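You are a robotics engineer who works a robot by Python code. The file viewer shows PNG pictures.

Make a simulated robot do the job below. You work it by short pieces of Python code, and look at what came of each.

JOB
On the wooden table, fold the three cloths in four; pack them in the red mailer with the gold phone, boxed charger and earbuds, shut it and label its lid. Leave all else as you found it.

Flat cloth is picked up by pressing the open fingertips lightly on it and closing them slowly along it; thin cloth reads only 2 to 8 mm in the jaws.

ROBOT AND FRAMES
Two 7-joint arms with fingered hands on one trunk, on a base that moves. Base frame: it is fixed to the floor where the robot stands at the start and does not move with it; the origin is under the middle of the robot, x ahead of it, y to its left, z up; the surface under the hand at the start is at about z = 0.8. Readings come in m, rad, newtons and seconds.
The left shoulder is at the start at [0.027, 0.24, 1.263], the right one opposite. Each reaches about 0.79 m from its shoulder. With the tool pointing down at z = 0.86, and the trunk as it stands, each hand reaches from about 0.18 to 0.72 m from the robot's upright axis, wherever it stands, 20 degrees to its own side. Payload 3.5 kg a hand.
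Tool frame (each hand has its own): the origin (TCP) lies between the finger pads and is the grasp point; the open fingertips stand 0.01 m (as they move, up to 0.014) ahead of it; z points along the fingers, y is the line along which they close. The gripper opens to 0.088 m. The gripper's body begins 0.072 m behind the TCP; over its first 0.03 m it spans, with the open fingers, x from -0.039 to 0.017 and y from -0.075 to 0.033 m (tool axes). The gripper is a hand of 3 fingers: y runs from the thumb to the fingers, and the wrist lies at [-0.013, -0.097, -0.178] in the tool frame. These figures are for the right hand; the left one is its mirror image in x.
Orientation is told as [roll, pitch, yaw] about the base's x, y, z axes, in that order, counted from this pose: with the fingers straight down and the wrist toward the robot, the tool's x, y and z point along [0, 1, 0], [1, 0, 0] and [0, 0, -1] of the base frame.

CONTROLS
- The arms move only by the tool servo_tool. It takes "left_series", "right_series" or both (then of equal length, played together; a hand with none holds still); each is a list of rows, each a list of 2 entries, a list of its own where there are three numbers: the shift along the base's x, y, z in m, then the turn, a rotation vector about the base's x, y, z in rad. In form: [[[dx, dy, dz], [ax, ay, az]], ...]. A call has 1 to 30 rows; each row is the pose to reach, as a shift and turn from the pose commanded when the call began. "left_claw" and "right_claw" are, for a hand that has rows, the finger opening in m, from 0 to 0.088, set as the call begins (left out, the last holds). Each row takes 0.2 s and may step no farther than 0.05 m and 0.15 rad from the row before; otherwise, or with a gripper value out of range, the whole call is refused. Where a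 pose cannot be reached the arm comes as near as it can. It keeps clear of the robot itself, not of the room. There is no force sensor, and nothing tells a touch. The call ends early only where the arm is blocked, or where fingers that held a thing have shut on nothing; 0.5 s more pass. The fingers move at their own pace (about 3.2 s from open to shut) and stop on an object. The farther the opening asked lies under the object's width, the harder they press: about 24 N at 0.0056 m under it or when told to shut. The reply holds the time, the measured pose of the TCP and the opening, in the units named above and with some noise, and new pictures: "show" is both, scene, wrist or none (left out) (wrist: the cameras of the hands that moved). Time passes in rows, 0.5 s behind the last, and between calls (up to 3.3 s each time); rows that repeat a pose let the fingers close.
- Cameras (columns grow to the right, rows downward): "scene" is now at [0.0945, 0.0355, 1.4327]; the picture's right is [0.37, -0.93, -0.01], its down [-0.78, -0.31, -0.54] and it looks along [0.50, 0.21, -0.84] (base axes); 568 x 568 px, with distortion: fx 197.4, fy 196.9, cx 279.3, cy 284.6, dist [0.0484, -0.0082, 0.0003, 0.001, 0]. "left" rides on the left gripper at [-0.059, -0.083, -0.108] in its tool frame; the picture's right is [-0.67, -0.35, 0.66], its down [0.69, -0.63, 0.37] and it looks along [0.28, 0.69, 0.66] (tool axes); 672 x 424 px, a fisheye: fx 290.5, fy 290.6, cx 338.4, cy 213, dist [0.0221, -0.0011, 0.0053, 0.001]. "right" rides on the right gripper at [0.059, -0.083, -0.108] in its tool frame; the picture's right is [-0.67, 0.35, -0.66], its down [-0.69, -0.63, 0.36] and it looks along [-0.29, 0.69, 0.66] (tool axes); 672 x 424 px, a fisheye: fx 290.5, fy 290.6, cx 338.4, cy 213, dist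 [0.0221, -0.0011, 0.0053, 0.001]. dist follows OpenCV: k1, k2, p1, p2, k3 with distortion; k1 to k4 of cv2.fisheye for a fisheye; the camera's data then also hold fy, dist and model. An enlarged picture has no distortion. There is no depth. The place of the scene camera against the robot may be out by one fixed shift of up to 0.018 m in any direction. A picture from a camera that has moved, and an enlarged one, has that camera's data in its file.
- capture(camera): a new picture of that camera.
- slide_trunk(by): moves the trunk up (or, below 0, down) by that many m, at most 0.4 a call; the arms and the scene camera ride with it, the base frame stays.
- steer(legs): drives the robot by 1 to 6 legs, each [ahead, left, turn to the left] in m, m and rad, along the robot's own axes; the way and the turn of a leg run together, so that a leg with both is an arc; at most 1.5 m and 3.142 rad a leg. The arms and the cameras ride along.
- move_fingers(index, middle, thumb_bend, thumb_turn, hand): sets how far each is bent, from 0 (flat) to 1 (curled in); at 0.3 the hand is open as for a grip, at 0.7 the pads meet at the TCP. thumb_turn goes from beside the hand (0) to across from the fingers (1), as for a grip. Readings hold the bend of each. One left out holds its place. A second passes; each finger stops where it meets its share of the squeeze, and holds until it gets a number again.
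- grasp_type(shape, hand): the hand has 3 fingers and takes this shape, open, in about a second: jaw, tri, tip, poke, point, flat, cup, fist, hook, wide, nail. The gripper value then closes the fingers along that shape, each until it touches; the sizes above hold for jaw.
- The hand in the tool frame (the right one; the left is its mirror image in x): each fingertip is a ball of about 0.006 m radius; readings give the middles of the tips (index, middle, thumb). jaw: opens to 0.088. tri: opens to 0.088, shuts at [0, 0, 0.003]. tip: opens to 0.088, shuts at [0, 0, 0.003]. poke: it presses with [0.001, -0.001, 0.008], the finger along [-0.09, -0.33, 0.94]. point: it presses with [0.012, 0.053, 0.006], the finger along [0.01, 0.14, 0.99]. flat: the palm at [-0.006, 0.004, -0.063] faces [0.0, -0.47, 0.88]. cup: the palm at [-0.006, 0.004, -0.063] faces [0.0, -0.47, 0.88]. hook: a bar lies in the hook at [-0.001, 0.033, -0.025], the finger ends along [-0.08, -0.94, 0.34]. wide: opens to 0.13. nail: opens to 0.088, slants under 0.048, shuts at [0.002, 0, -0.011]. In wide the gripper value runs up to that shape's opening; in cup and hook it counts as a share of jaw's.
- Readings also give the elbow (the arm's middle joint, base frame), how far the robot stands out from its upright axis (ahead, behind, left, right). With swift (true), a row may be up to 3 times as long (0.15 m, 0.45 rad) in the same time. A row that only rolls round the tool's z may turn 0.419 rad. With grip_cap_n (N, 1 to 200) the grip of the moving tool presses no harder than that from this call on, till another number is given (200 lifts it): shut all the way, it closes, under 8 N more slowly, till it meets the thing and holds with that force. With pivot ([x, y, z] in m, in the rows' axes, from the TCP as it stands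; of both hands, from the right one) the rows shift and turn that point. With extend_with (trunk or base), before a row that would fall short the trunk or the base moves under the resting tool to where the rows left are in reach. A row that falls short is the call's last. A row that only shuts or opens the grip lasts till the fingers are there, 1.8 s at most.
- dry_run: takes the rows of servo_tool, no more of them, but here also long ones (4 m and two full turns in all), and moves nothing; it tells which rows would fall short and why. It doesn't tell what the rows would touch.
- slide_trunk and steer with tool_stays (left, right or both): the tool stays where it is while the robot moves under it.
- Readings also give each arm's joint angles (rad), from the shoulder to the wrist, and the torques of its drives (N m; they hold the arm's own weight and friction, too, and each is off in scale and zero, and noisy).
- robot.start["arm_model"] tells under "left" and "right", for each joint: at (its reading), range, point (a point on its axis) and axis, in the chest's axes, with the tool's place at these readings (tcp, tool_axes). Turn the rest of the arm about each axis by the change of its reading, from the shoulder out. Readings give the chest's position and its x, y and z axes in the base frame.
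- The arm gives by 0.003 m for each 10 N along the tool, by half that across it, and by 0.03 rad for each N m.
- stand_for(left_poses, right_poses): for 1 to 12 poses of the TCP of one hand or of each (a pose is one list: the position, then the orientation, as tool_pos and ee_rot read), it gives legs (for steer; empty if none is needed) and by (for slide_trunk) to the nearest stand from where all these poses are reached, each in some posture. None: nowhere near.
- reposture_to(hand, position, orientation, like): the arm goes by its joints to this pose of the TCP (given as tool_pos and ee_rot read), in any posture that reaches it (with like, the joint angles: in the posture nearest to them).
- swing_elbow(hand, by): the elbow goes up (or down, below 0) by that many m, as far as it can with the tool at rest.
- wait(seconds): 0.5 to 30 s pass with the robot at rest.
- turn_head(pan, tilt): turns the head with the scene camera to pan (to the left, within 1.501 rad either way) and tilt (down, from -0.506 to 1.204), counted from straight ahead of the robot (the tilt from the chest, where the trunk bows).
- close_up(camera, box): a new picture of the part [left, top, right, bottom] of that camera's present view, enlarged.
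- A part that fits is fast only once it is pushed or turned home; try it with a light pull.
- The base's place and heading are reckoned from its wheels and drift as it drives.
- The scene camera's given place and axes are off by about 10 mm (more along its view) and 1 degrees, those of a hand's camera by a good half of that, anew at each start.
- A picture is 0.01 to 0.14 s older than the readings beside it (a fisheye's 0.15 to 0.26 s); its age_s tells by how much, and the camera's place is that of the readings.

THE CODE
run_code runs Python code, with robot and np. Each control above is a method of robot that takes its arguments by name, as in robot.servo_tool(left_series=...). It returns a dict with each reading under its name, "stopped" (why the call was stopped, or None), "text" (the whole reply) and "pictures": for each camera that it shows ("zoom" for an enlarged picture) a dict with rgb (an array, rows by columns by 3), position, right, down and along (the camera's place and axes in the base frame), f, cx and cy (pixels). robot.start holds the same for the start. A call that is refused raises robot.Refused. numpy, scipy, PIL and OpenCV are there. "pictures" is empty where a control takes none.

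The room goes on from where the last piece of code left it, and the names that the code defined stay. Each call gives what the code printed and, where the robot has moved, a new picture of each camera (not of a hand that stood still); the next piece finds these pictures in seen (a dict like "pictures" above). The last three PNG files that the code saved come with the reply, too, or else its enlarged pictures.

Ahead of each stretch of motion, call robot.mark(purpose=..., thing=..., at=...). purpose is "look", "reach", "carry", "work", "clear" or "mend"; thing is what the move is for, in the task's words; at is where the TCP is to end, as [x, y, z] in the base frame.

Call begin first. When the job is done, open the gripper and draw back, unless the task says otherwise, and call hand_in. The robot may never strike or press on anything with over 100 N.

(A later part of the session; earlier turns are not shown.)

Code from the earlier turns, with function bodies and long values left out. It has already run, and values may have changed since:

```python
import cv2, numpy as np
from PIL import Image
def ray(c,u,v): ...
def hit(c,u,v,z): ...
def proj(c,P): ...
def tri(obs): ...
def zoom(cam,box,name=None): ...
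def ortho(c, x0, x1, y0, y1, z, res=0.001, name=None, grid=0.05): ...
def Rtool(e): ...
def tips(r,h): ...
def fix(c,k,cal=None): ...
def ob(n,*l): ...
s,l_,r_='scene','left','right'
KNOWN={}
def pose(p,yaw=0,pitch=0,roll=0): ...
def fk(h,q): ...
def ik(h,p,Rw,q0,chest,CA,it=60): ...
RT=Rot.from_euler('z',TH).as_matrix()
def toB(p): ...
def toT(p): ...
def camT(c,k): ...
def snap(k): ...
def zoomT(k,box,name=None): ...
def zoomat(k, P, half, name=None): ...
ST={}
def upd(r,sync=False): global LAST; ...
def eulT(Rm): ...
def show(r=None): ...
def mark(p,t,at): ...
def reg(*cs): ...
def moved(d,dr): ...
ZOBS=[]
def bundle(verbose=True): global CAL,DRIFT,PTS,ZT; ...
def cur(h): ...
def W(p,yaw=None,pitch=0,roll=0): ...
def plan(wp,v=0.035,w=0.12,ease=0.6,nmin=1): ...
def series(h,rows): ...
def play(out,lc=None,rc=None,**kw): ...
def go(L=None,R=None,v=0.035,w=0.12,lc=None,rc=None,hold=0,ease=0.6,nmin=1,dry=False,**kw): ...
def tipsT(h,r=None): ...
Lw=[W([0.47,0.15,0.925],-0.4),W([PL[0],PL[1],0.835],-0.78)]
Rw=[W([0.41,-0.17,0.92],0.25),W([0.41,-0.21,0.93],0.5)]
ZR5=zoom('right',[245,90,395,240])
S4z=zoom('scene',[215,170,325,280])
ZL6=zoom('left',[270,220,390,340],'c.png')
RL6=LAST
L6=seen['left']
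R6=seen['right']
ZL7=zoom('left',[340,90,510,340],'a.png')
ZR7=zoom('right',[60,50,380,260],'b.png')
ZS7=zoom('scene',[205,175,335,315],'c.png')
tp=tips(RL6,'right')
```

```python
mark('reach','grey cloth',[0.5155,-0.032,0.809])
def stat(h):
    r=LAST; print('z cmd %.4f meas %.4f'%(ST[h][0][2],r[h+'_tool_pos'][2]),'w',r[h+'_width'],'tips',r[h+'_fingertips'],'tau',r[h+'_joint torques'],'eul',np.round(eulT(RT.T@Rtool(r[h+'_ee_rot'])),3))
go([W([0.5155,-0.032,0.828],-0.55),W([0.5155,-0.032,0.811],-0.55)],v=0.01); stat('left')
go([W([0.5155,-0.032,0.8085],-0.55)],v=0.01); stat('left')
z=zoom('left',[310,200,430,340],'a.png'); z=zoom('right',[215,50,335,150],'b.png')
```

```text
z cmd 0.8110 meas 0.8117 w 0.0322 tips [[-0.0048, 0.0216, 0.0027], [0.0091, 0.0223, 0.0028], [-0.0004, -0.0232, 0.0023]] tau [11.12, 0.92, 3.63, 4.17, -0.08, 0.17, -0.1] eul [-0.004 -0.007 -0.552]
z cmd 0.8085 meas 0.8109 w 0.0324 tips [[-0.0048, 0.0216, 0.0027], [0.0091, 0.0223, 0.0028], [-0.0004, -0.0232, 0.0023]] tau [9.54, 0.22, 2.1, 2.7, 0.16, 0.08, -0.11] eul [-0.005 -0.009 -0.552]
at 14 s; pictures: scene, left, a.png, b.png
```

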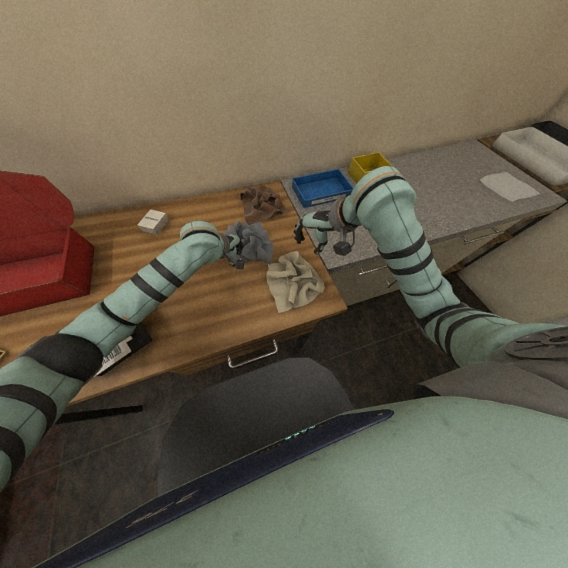

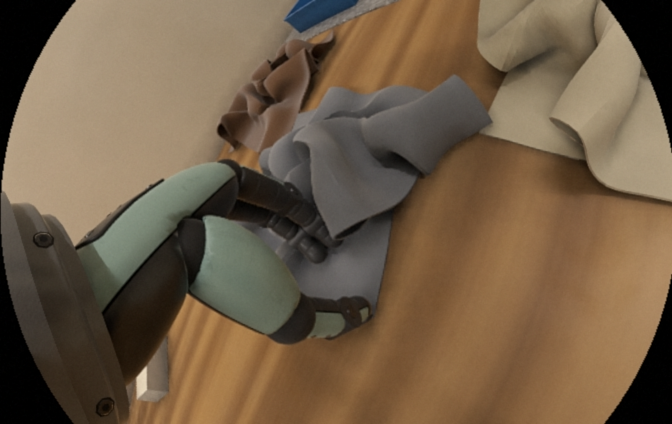

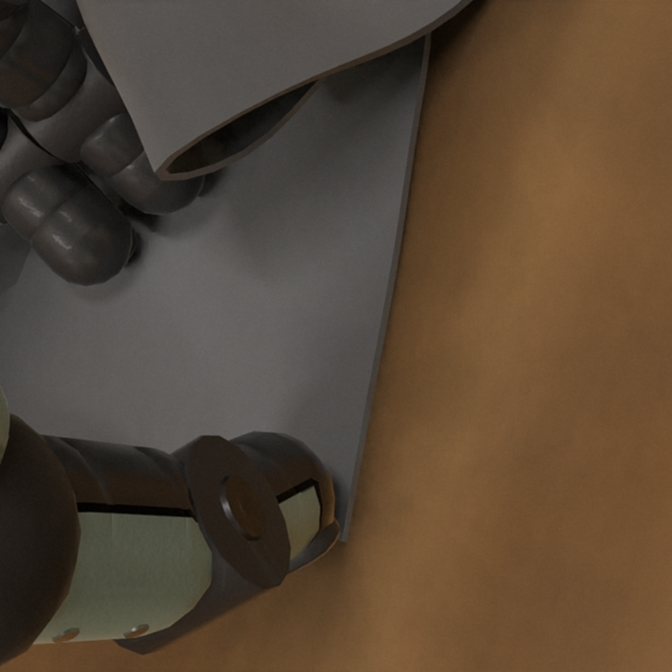

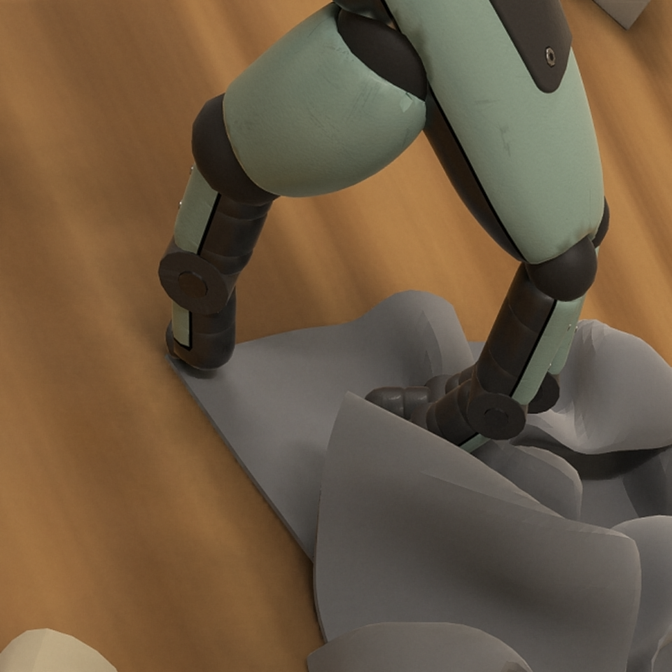

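```python
def grip(lc=None,rc=None,n=1,**kw):
    out={h:np.array([cur(h)]*n) for h,c in (('left',lc),('right',rc)) if c is not None}
    return play(out,lc,rc,**kw)
mark('work','grey cloth',[0.5155,-0.032,0.809])
grip(lc=0.0,n=2,grip_cap_n=15); stat('left'); print(LAST['text'][-400:])
z=zoom('left',[290,200,410,340],'a.png'); z=zoom('right',[215,50,335,150],'b.png')
```

```text
z cmd 0.8085 meas 0.8115 w 0.0 tips [[-0.006, -0.0001, 0.0036], [0.0068, 0.0029, 0.0046], [0.0004, -0.0106, 0.0034]] tau [9.44, 1.17, 2.03, 2.46, 0.21, -0.09, -0.1] eul [-0.005 -0.009 -0.554]
 -0.08]
right_elbow: [0.254, -0.696, 0.933]
left joints allow a turn about the tool's z of: [1.571, -1.222]
trunk travel left (down, up): [-0.248, 0.206]
robot x, y, heading: [0.0665, -0.3103, 0.097]
stands out: [0.56, 0.23, 0.33, 0.48]
chest position: [0.0759, -0.3087, 1.1716]
chest axes: [[0.989, 0.092, -0.116], [-0.0926, 0.9957, 0.0007], [0.1155, 0.0101, 0.9933]]
head pan, tilt: [-0.349, 0.958]
at 16 s; pictures: scene, left, a.png, b.png
```

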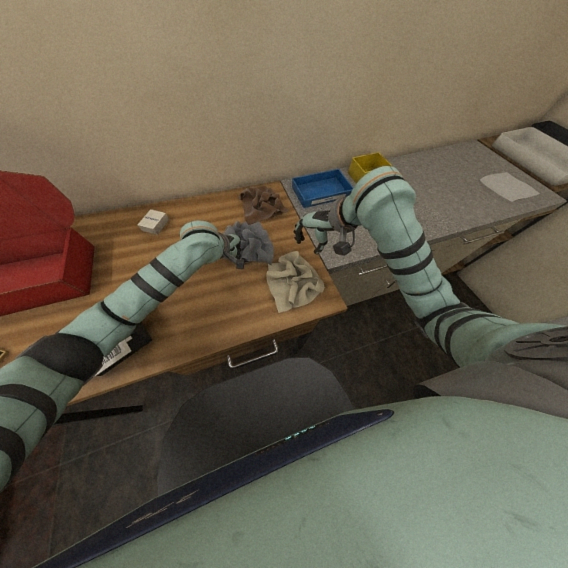

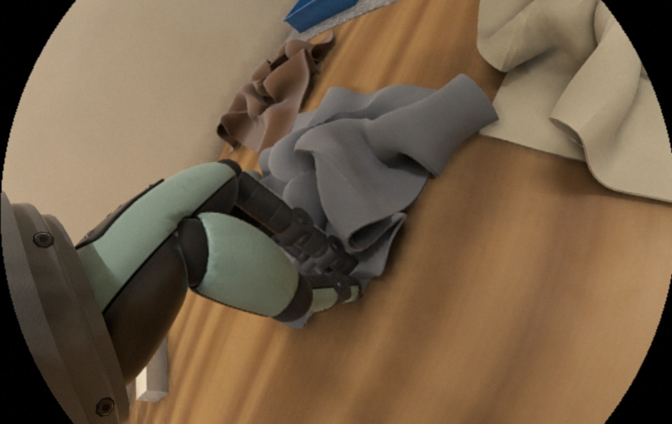

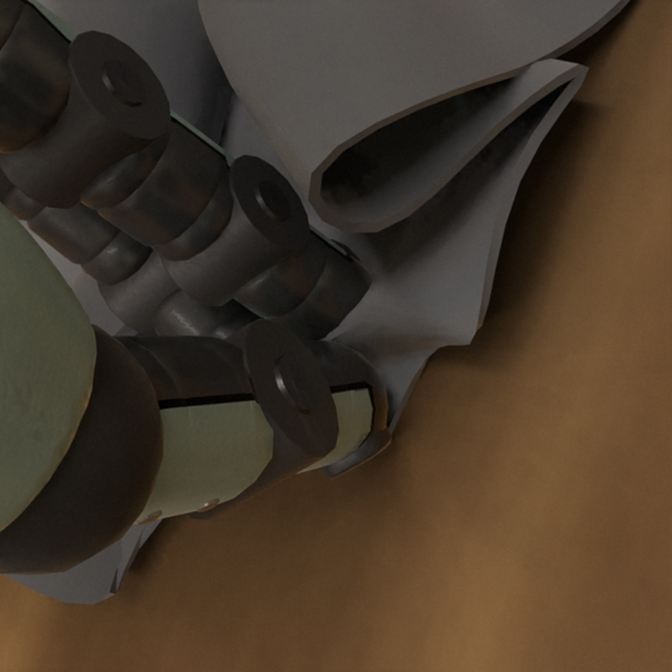

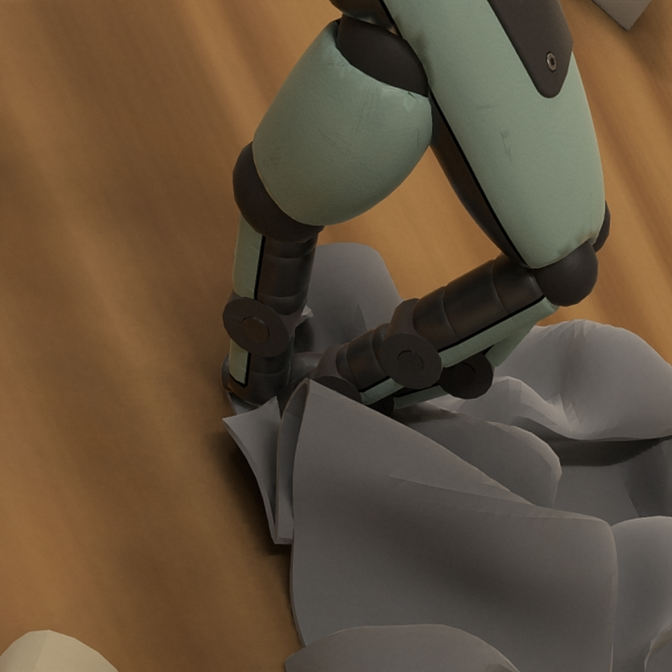

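```python
mark('carry','grey cloth',[0.49,0.09,0.83])
go([W([0.513,-0.022,0.824],-0.55),W([0.49,0.09,0.83],-0.55)],v=0.018); stat('left')
z=zoom('left',[280,150,460,340],'a.png'); z=zoom('right',[160,10,340,160],'b.png'); z=zoomat('scene',[0.53,0.0,0.8],0.14,'c.png')
```

```text
z cmd 0.8300 meas 0.8305 w 0.0 tips [[-0.0054, 0.0, 0.0031], [0.0068, 0.0029, 0.0046], [0.0004, -0.0106, 0.0034]] tau [10.49, 3.27, 3.92, 3.26, 0.01, 0.05, -0.05] eul [-0.003 -0.007 -0.552]
at 19 s; pictures: scene, left, a.png, b.png, c.png
```

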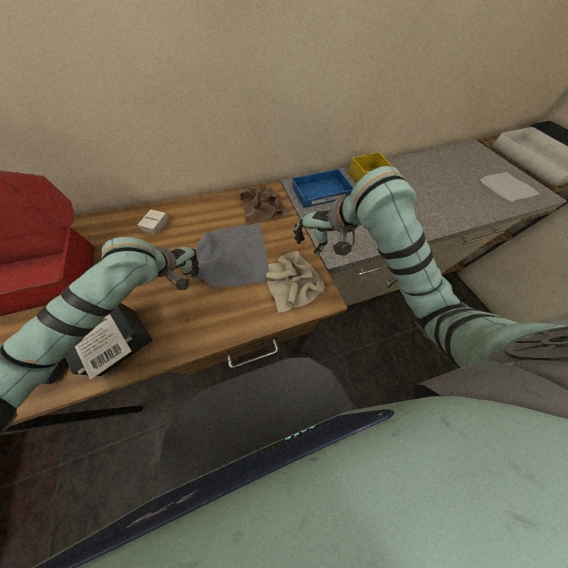

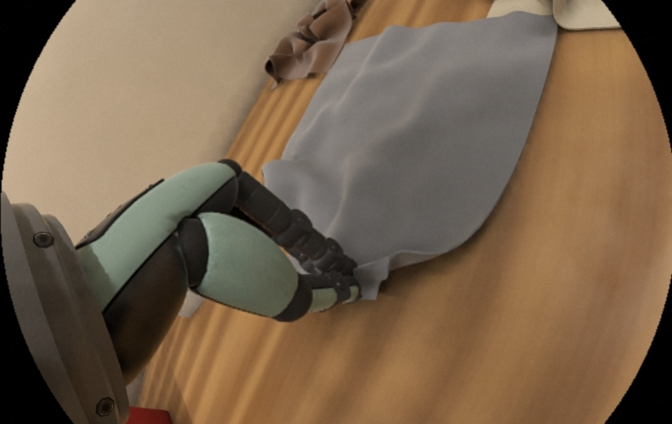

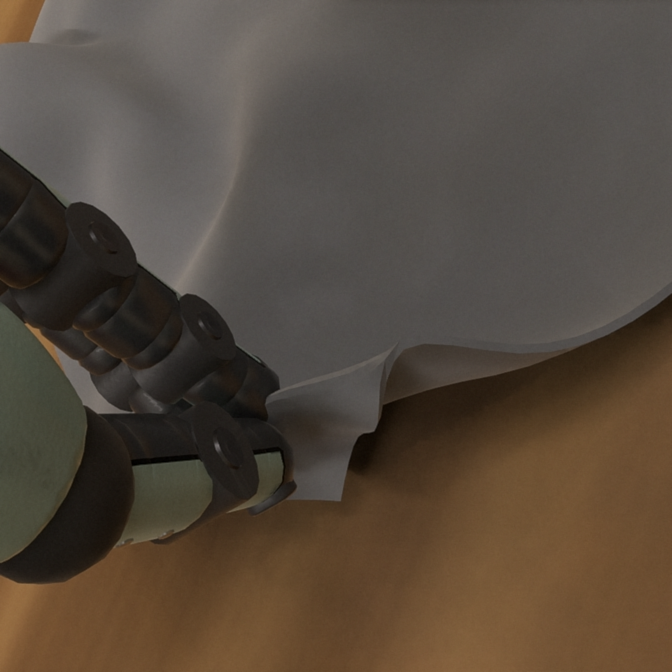

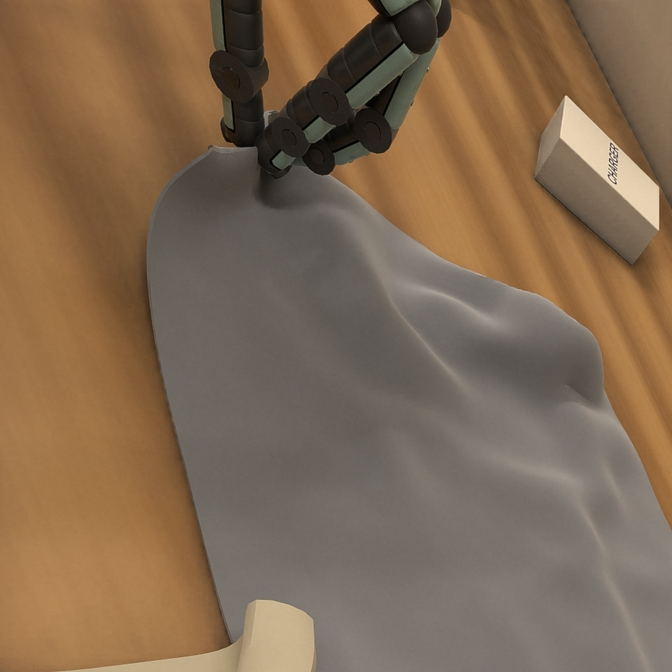

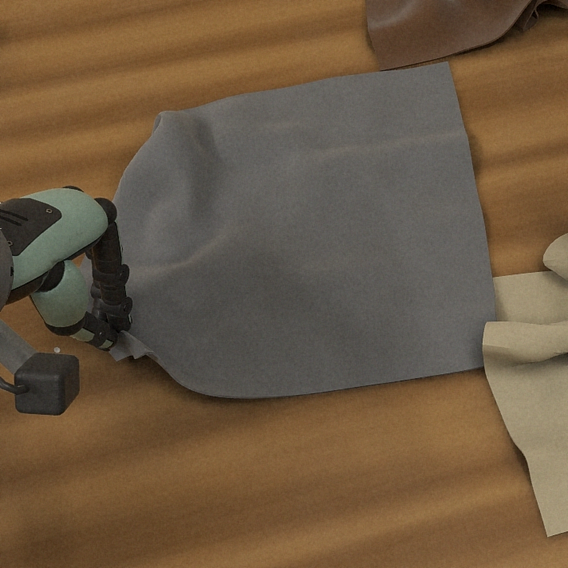

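```python
ZOBS.append((0.802,0.001)); ZT=0.802
def top(k,x0,x1,y0,y1,name=None,z=None,res=0.0005,grid=0.025):
    c=snap(k); z=z or ZT
    q=proj(c,[[a,b,z] for a in np.linspace(x0,x1,5) for b in np.linspace(y0,y1,5)]); H,Wd=c['rgb'].shape[:2]
    lo=np.maximum(q.min(0),0); hi=np.minimum(q.max(0),[Wd,H])
    c=zoomT(k,[lo[0],lo[1],hi[0],hi[1]]); top.c=c
    im=ortho(c,x0,x1,y0,y1,z,res=res,grid=0)
    im=(255*(im/255.)**0.8).astype(np.uint8); ov=im.copy()
    xs=np.arange(np.ceil(x0/grid)*grid,x1,grid); ys=np.arange(np.ceil(y0/grid)*grid,y1,grid)
    for x in xs: v=int(round((x1-x)/res)); cv2.line(ov,(0,v),(im.shape[1],v),(0,255,255),1)
    for y in ys: u=int(round((y1-y)/res)); cv2.line(ov,(u,0),(u,im.shape[0]),(0,255,255),1)
    im=cv2.addWeighted(im,0.85,ov,0.15,0)
    for x in xs: v=int(round((x1-x)/res)); cv2.putText(im,'%.3f'%x,(2,v-2),0,0.35,(255,255,0),1)
    for y in ys: u=int(round((y1-y)/res)); cv2.putText(im,'%.3f'%y,(u+2,12),0,0.35,(255,255,0),1)
    top.P=lambda u,v: np.array([x1-v*res,y1-u*res,z])
    if name: Image.fromarray(im).save(name)
    return im
top('scene',0.38,0.72,-0.2,0.15,'a.png'); top('left',0.38,0.72,-0.2,0.15,'b.png'); z=zoom('left',[240,130,330,220],'c.png')
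```

```text
at 19 s; pictures: a.png, b.png, c.png
```

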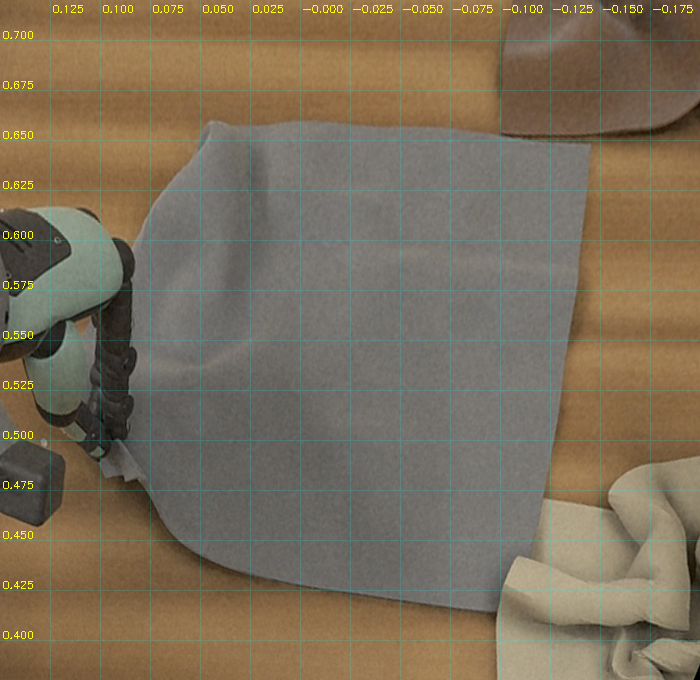

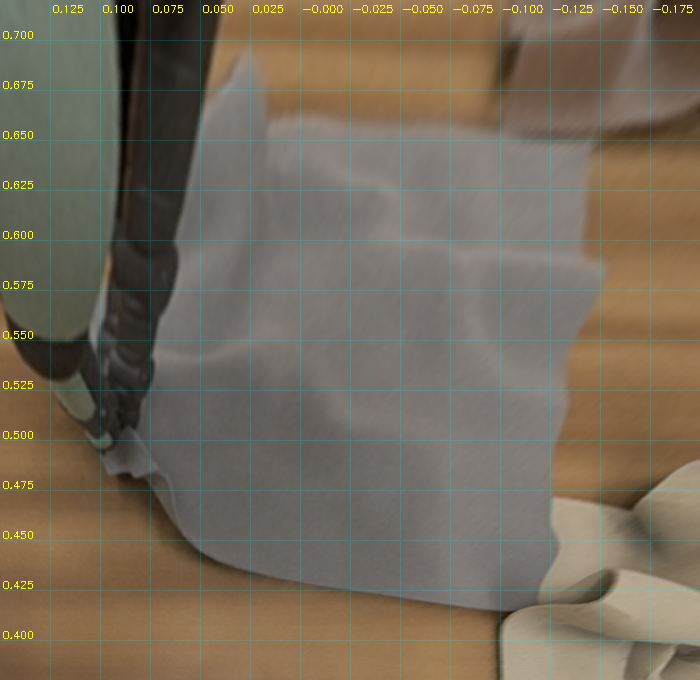

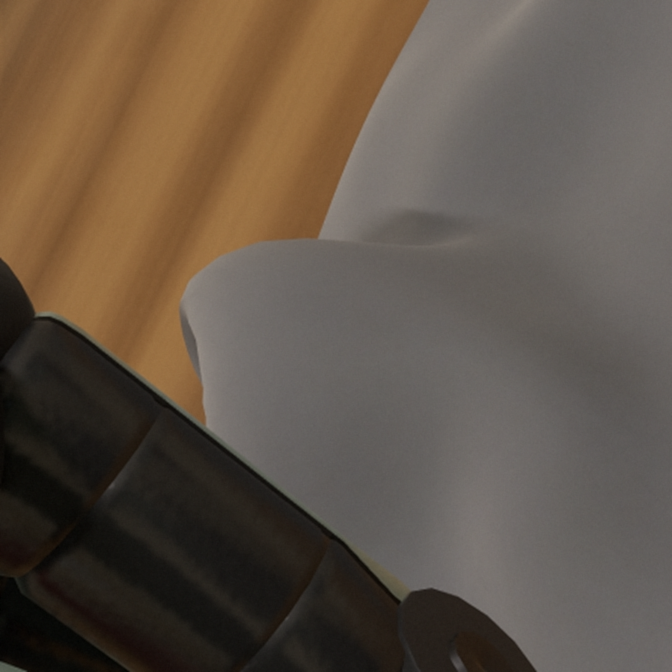

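```python
mark('reach','grey cloth',[0.44,-0.04,0.85])
Lw=[W([0.49,0.12,0.828],-0.55),W([0.49,0.155,0.828],-0.55)]; Rw=[W([0.42,-0.13,0.905],0.55),W([0.435,-0.055,0.86],0.55)]
go(Lw,Rw,v=0.022,rc=0.032); show()
top('scene',0.36,0.70,-0.15,0.2,'a.png'); top('right',0.36,0.70,-0.15,0.2,'b.png');top('left',0.36,0.70,-0.15,0.2,'c.png')
```

```text
t 21.7 stopped None chest [0.0013 0.0096 1.1718]
left T [0.4897 0.154  0.8292] cmd [0.49  0.155 0.828] eul [-0.005 -0.007 -0.552] w 0.0 elbow [0.214 0.424 0.986] 
   q [0.632, 0.773, -0.686, 1.869, 1.058, -1.288, 0.742] tau [9.74, 4.97, 4.17, 3.09, -0.02, 0.11, -0.07]
right T [ 0.4348 -0.0568  0.8597] cmd [ 0.435 -0.055  0.86 ] eul [0.002 0.003 0.546] w 0.0304 elbow [ 0.173 -0.291  0.902] 
   q [0.464, 0.288, -0.471, 2.047, 0.932, -1.859, 0.812] tau [5.78, 1.29, 2.63, 3.46, -0.04, 0.28, -0.08]
at 22 s; pictures: scene, right, left, a.png, b.png, c.png
```

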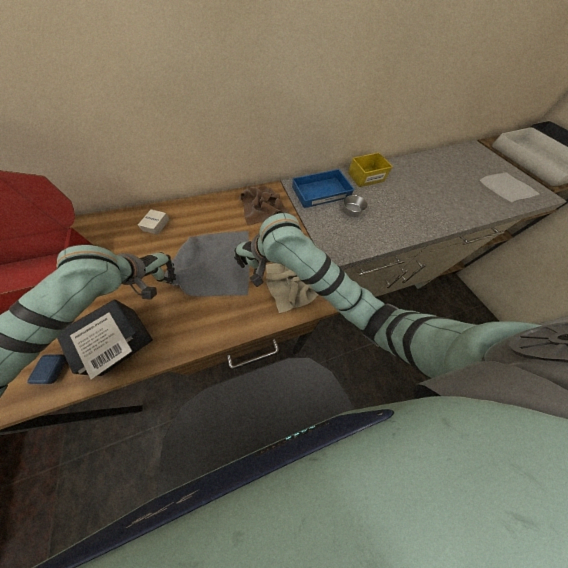

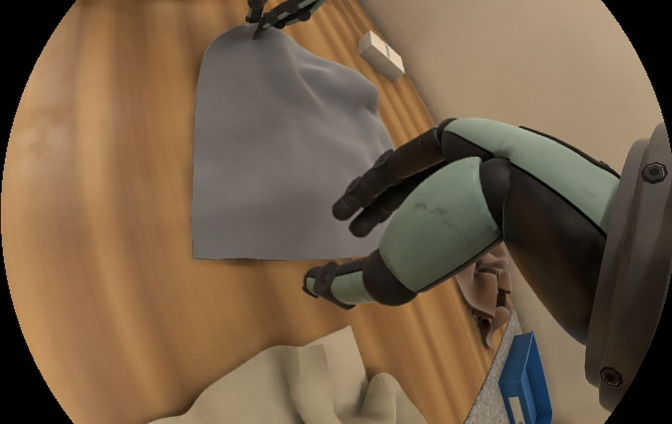

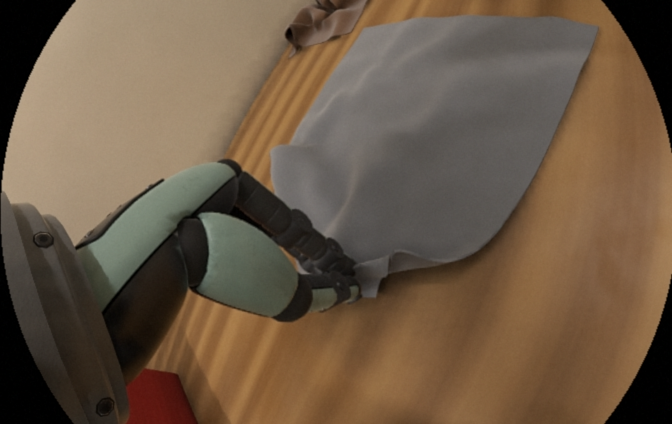

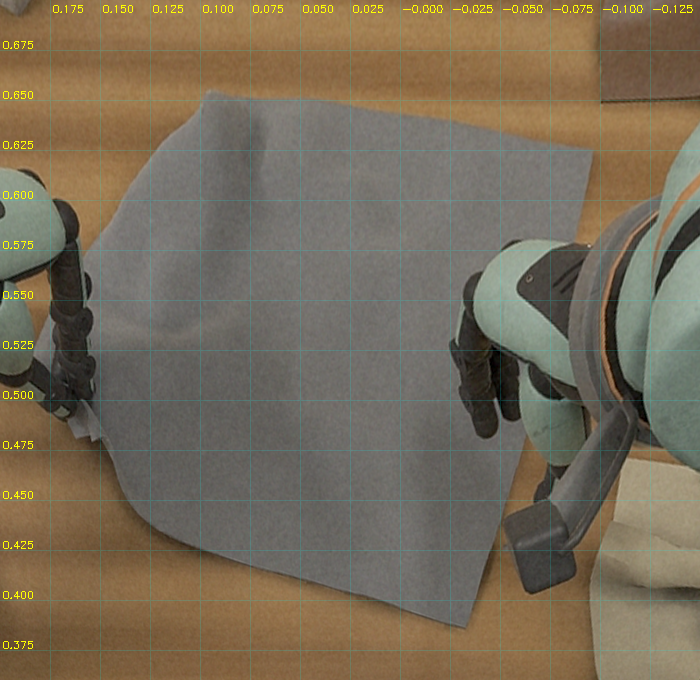

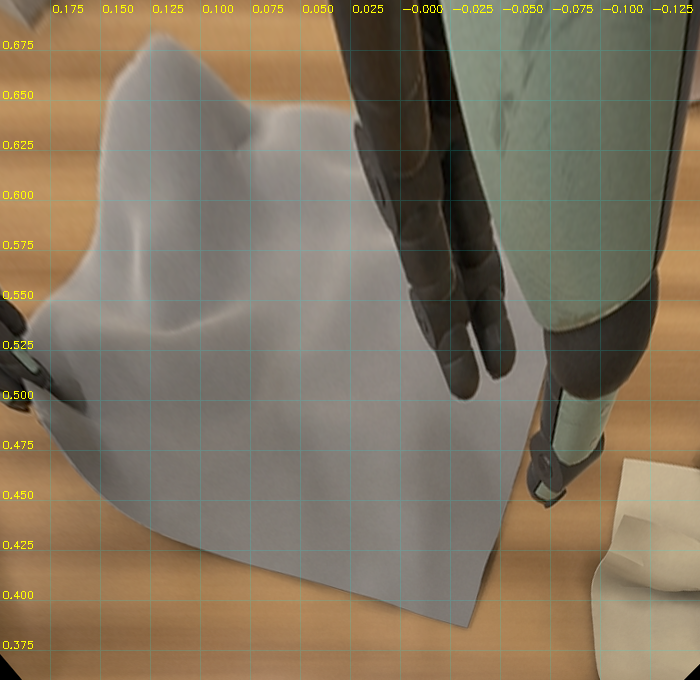

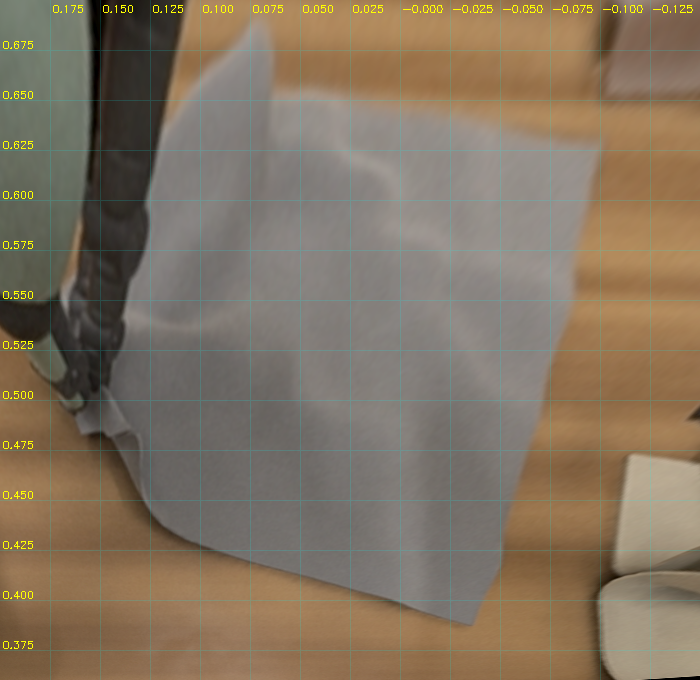

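```python
mark('reach','grey cloth',[0.409,-0.0205,0.809])
go(R=[W([0.410,-0.022,0.828],0.45),W([0.409,-0.0205,0.8085],0.45)],v=[0.025,0.01]); stat('right')
z=zoom('right',[260,180,380,320],'a.png')
mark('work','grey cloth',[0.409,-0.0205,0.809])
grip(rc=0.0,n=2,grip_cap_n=15); stat('right')
z=zoom('right',[260,180,380,320],'b.png')
```

```text
z cmd 0.8085 meas 0.8111 w 0.0308 tips [[0.0048, 0.022, 0.0042], [-0.0093, 0.0221, 0.0025], [0.0006, -0.0216, 0.0032]] tau [3.49, 0.37, 0.7, 2.13, 0.25, 0.03, -0.15] eul [0.    0.004 0.452]
z cmd 0.8085 meas 0.8108 w 0.0 tips [[0.006, 0.0006, 0.003], [-0.008, -0.0013, 0.0032], [-0.0005, -0.0006, 0.0029]] tau [3.97, 0.54, 1.68, 2.12, -0.14, 0.09, -0.19] eul [0.002 0.004 0.452]
at 25 s; pictures: scene, right, a.png, b.png
```

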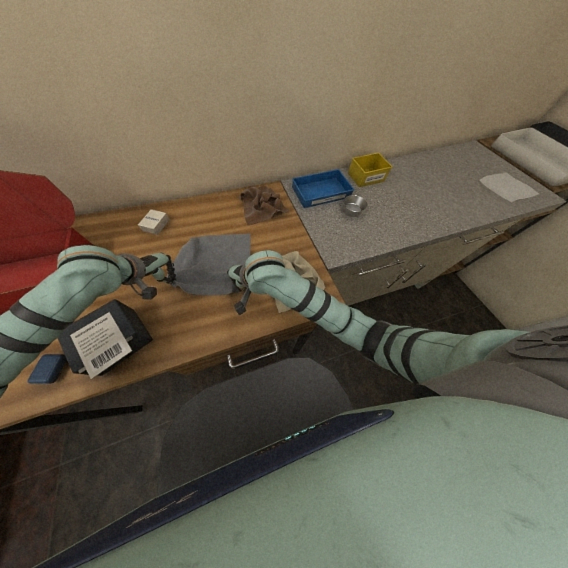

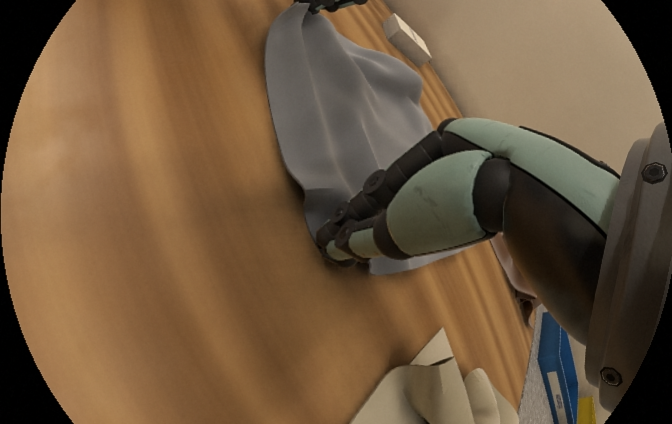

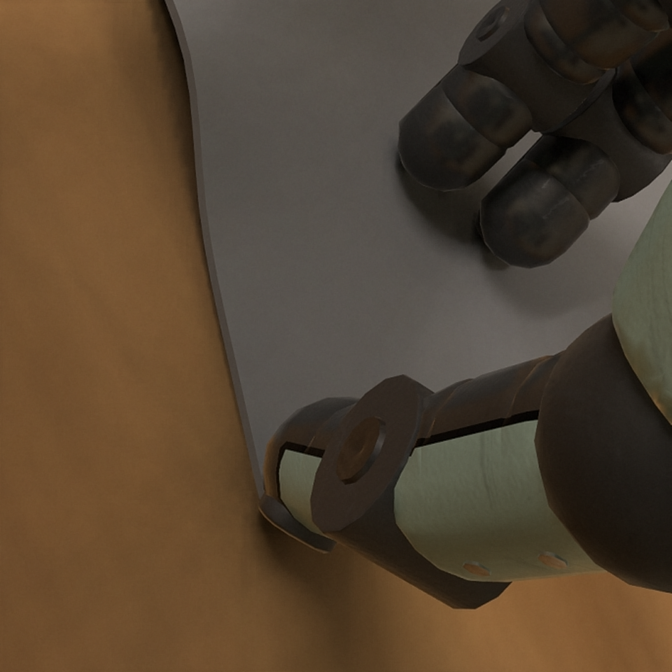

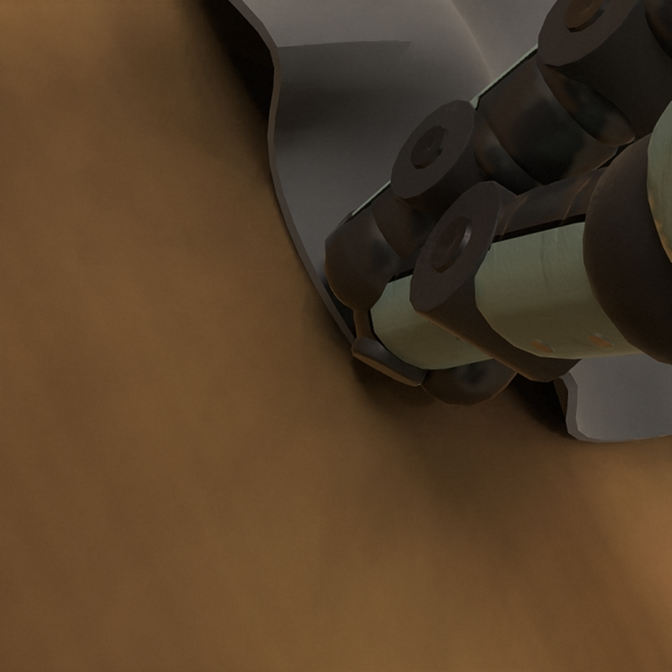

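```python
z=zoomat('left',[0.41,-0.02,0.81],0.035,'a.png'); z=zoomat('scene',[0.41,-0.02,0.81],0.04,'b.png'); z=zoom('right',[300,215,370,285],'c.png')
print(LAST['right_bend'],LAST['left_bend'])
```

```text
[0.71, 0.72, 0.7, 1.0] [0.71, 0.71, 0.69, 1.0]
at 25 s; pictures: a.png, b.png, c.png
```

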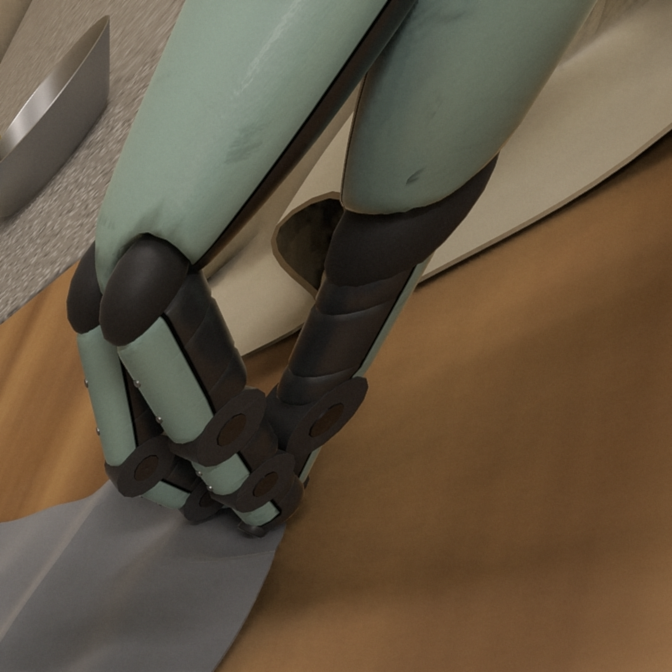

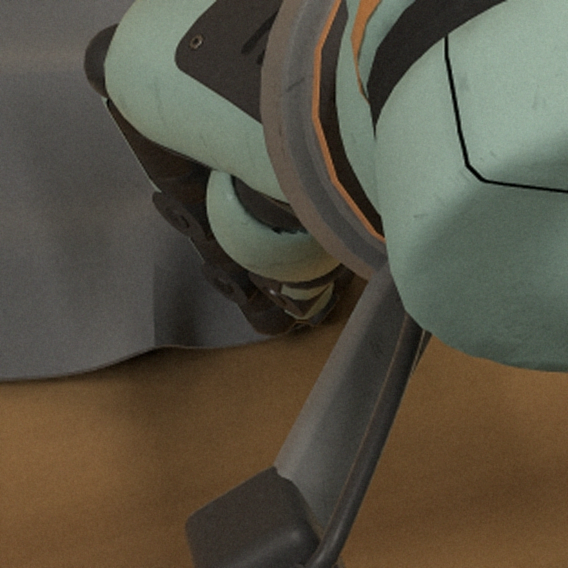

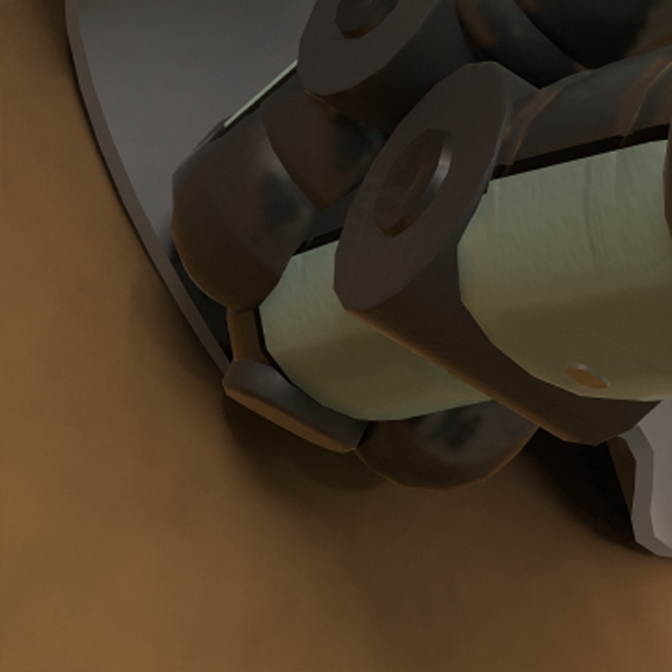

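```python
mark('mend','grey cloth',[0.409,-0.0205,0.807])
go(R=[W([0.410,-0.020,0.807],0.45,pitch=0.03)],v=0.01,rc=0.036,hold=5); stat('right')
z=zoom('right',[280,190,380,310],'a.png'); z=zoomat('left',[0.41,-0.02,0.805],0.03,'b.png')
```

```text
z cmd 0.8070 meas 0.8110 w 0.0412 tips [[0.0056, 0.0301, 0.003], [-0.009, 0.0262, 0.0029], [-0.0003, -0.0245, 0.0027]] tau [2.97, 0.61, 0.95, 1.03, 0.22, -0.41, -0.17] eul [0.002 0.017 0.452]
at 27 s; pictures: scene, right, a.png, b.png
```

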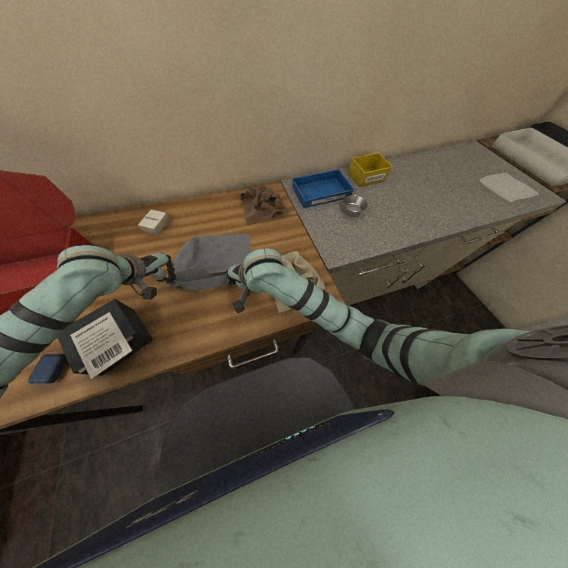

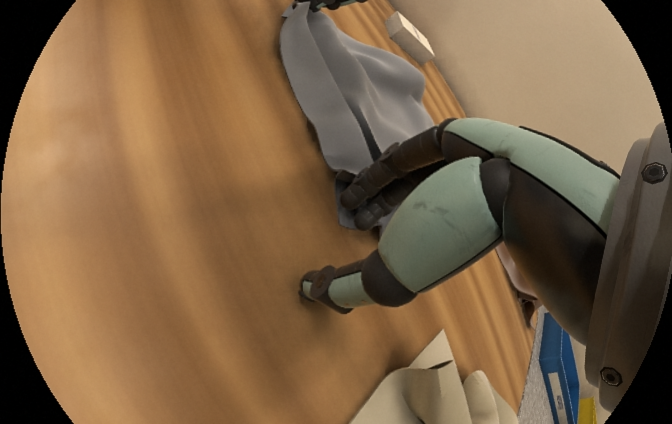

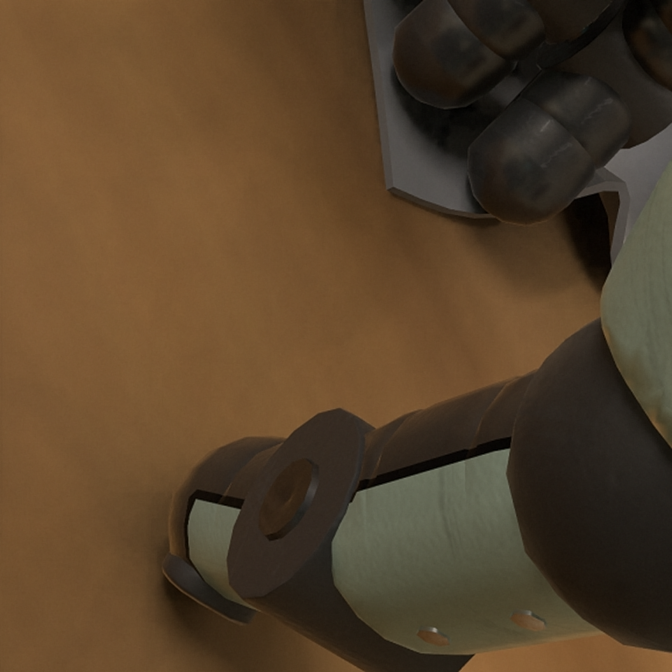

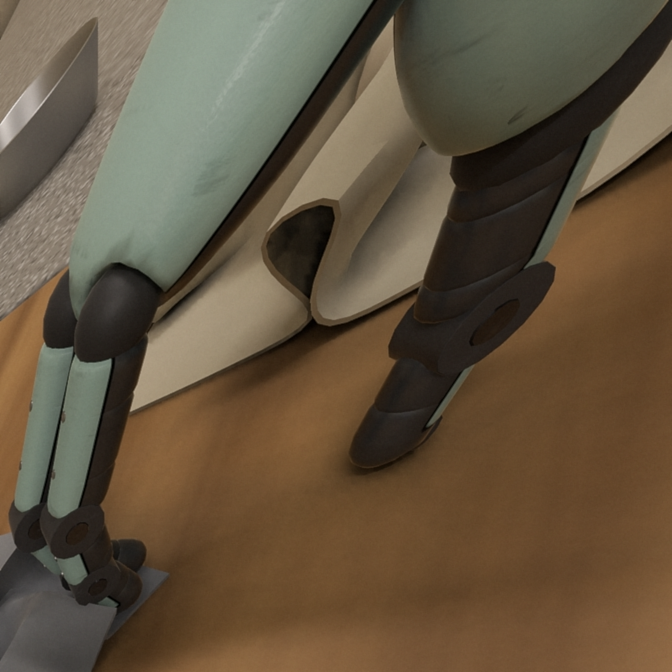

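```python
mark('mend','grey cloth',[0.40,-0.025,0.84])
go(R=[W([0.392,-0.029,0.8075],0.45,pitch=0.03),W([0.392,-0.029,0.822],0.45,pitch=0.02),W([0.405,-0.023,0.84],0.45,pitch=0.01)],v=0.012); stat('right')
z=zoom('right',[230,130,400,320],'a.png'); top('right',0.35,0.52,-0.1,0.07,'b.png',res=0.0003); z=zoomat('left',[0.42,-0.01,0.805],0.05,'c.png')
```

```text
z cmd 0.8400 meas 0.8403 w 0.0358 tips [[0.0058, 0.0243, 0.002], [-0.0086, 0.0241, 0.0036], [-0.0003, -0.0245, 0.0027]] tau [5.27, -1.32, 2.47, 3.7, -0.06, 0.15, 0.01] eul [0.002 0.014 0.452]
at 29 s; pictures: scene, right, a.png, b.png, c.png
```

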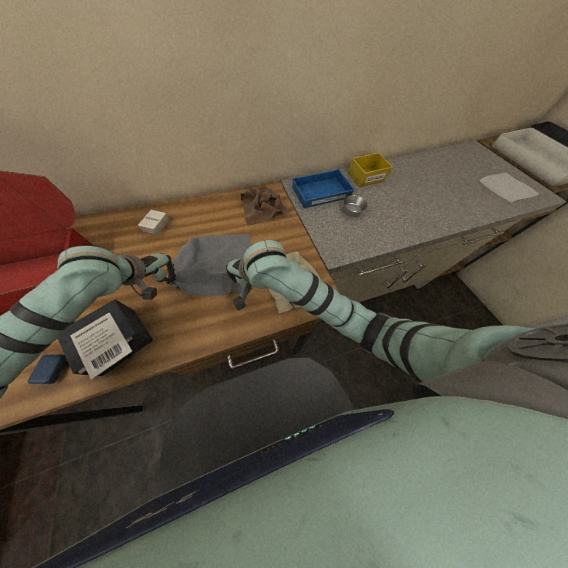

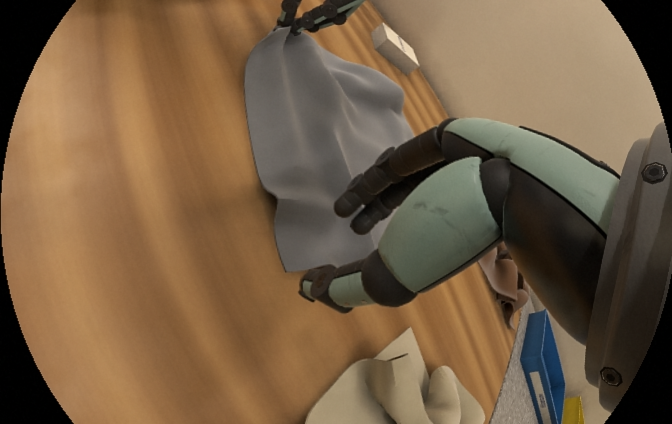

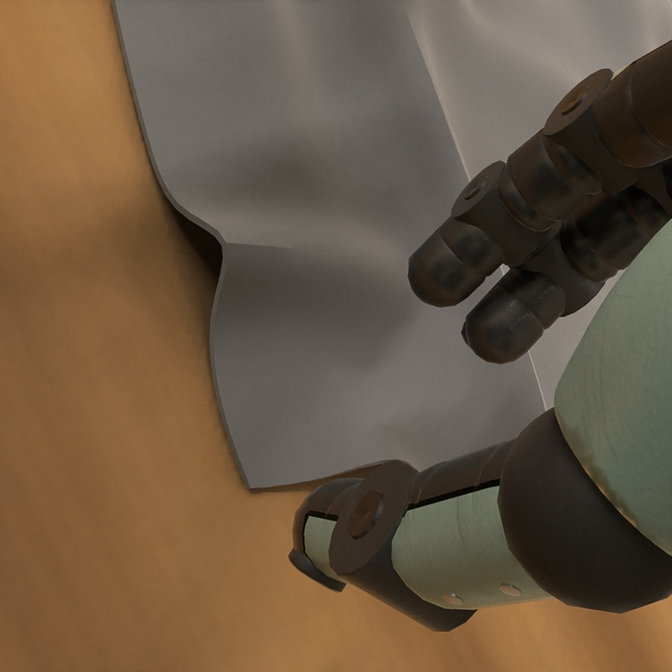

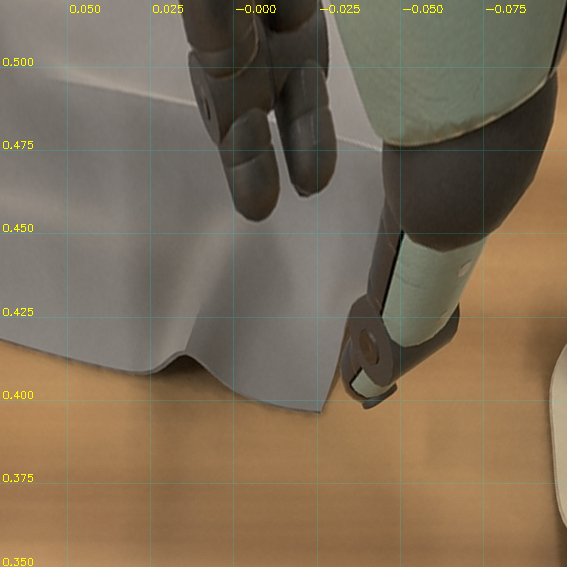

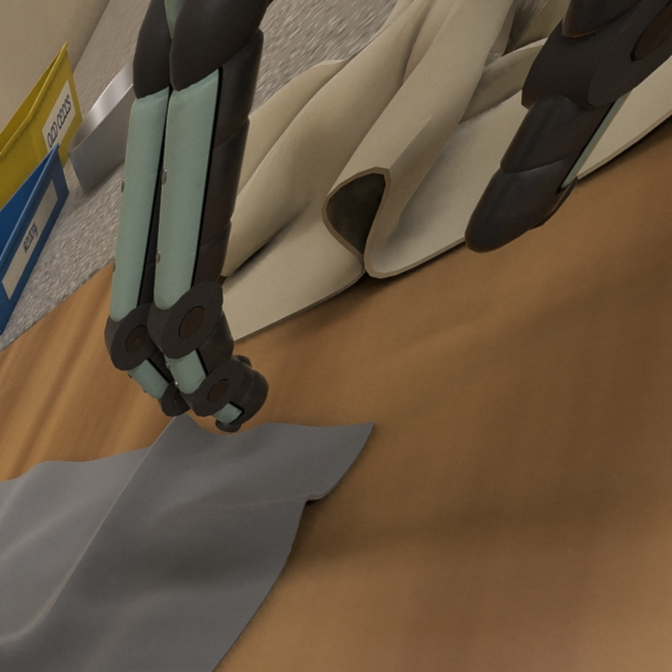

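```python
mark('mend','grey cloth',[0.4235,-0.0115,0.807])
go(R=[W([0.4235,-0.0115,0.826],0.45,pitch=0.015),W([0.4235,-0.0115,0.807],0.45,pitch=0.015)],v=0.012); stat('right')
z=zoom('right',[280,190,380,310],'a.png')
grip(rc=0.0,n=2,grip_cap_n=15); stat('right')
z=zoom('right',[280,190,380,310],'b.png'); z=zoomat('left',[0.4235,-0.0115,0.81],0.03,'c.png')
```

```text
z cmd 0.8070 meas 0.8108 w 0.0362 tips [[0.0058, 0.0243, 0.002], [-0.0086, 0.0241, 0.0036], [-0.0003, -0.0245, 0.0027]] tau [3.27, 0.79, 0.39, 1.27, 0.35, -0.12, -0.23] eul [0.002 0.012 0.45 ]
z cmd 0.8070 meas 0.8108 w 0.0 tips [[0.0035, 0.0089, 0.0023], [-0.0102, 0.0043, 0.0034], [0.0, -0.0031, 0.0026]] tau [3.56, 1.45, 1.69, 0.73, -0.18, -0.27, -0.19] eul [0.002 0.016 0.452]
at 32 s; pictures: scene, right, a.png, b.png, c.png
```

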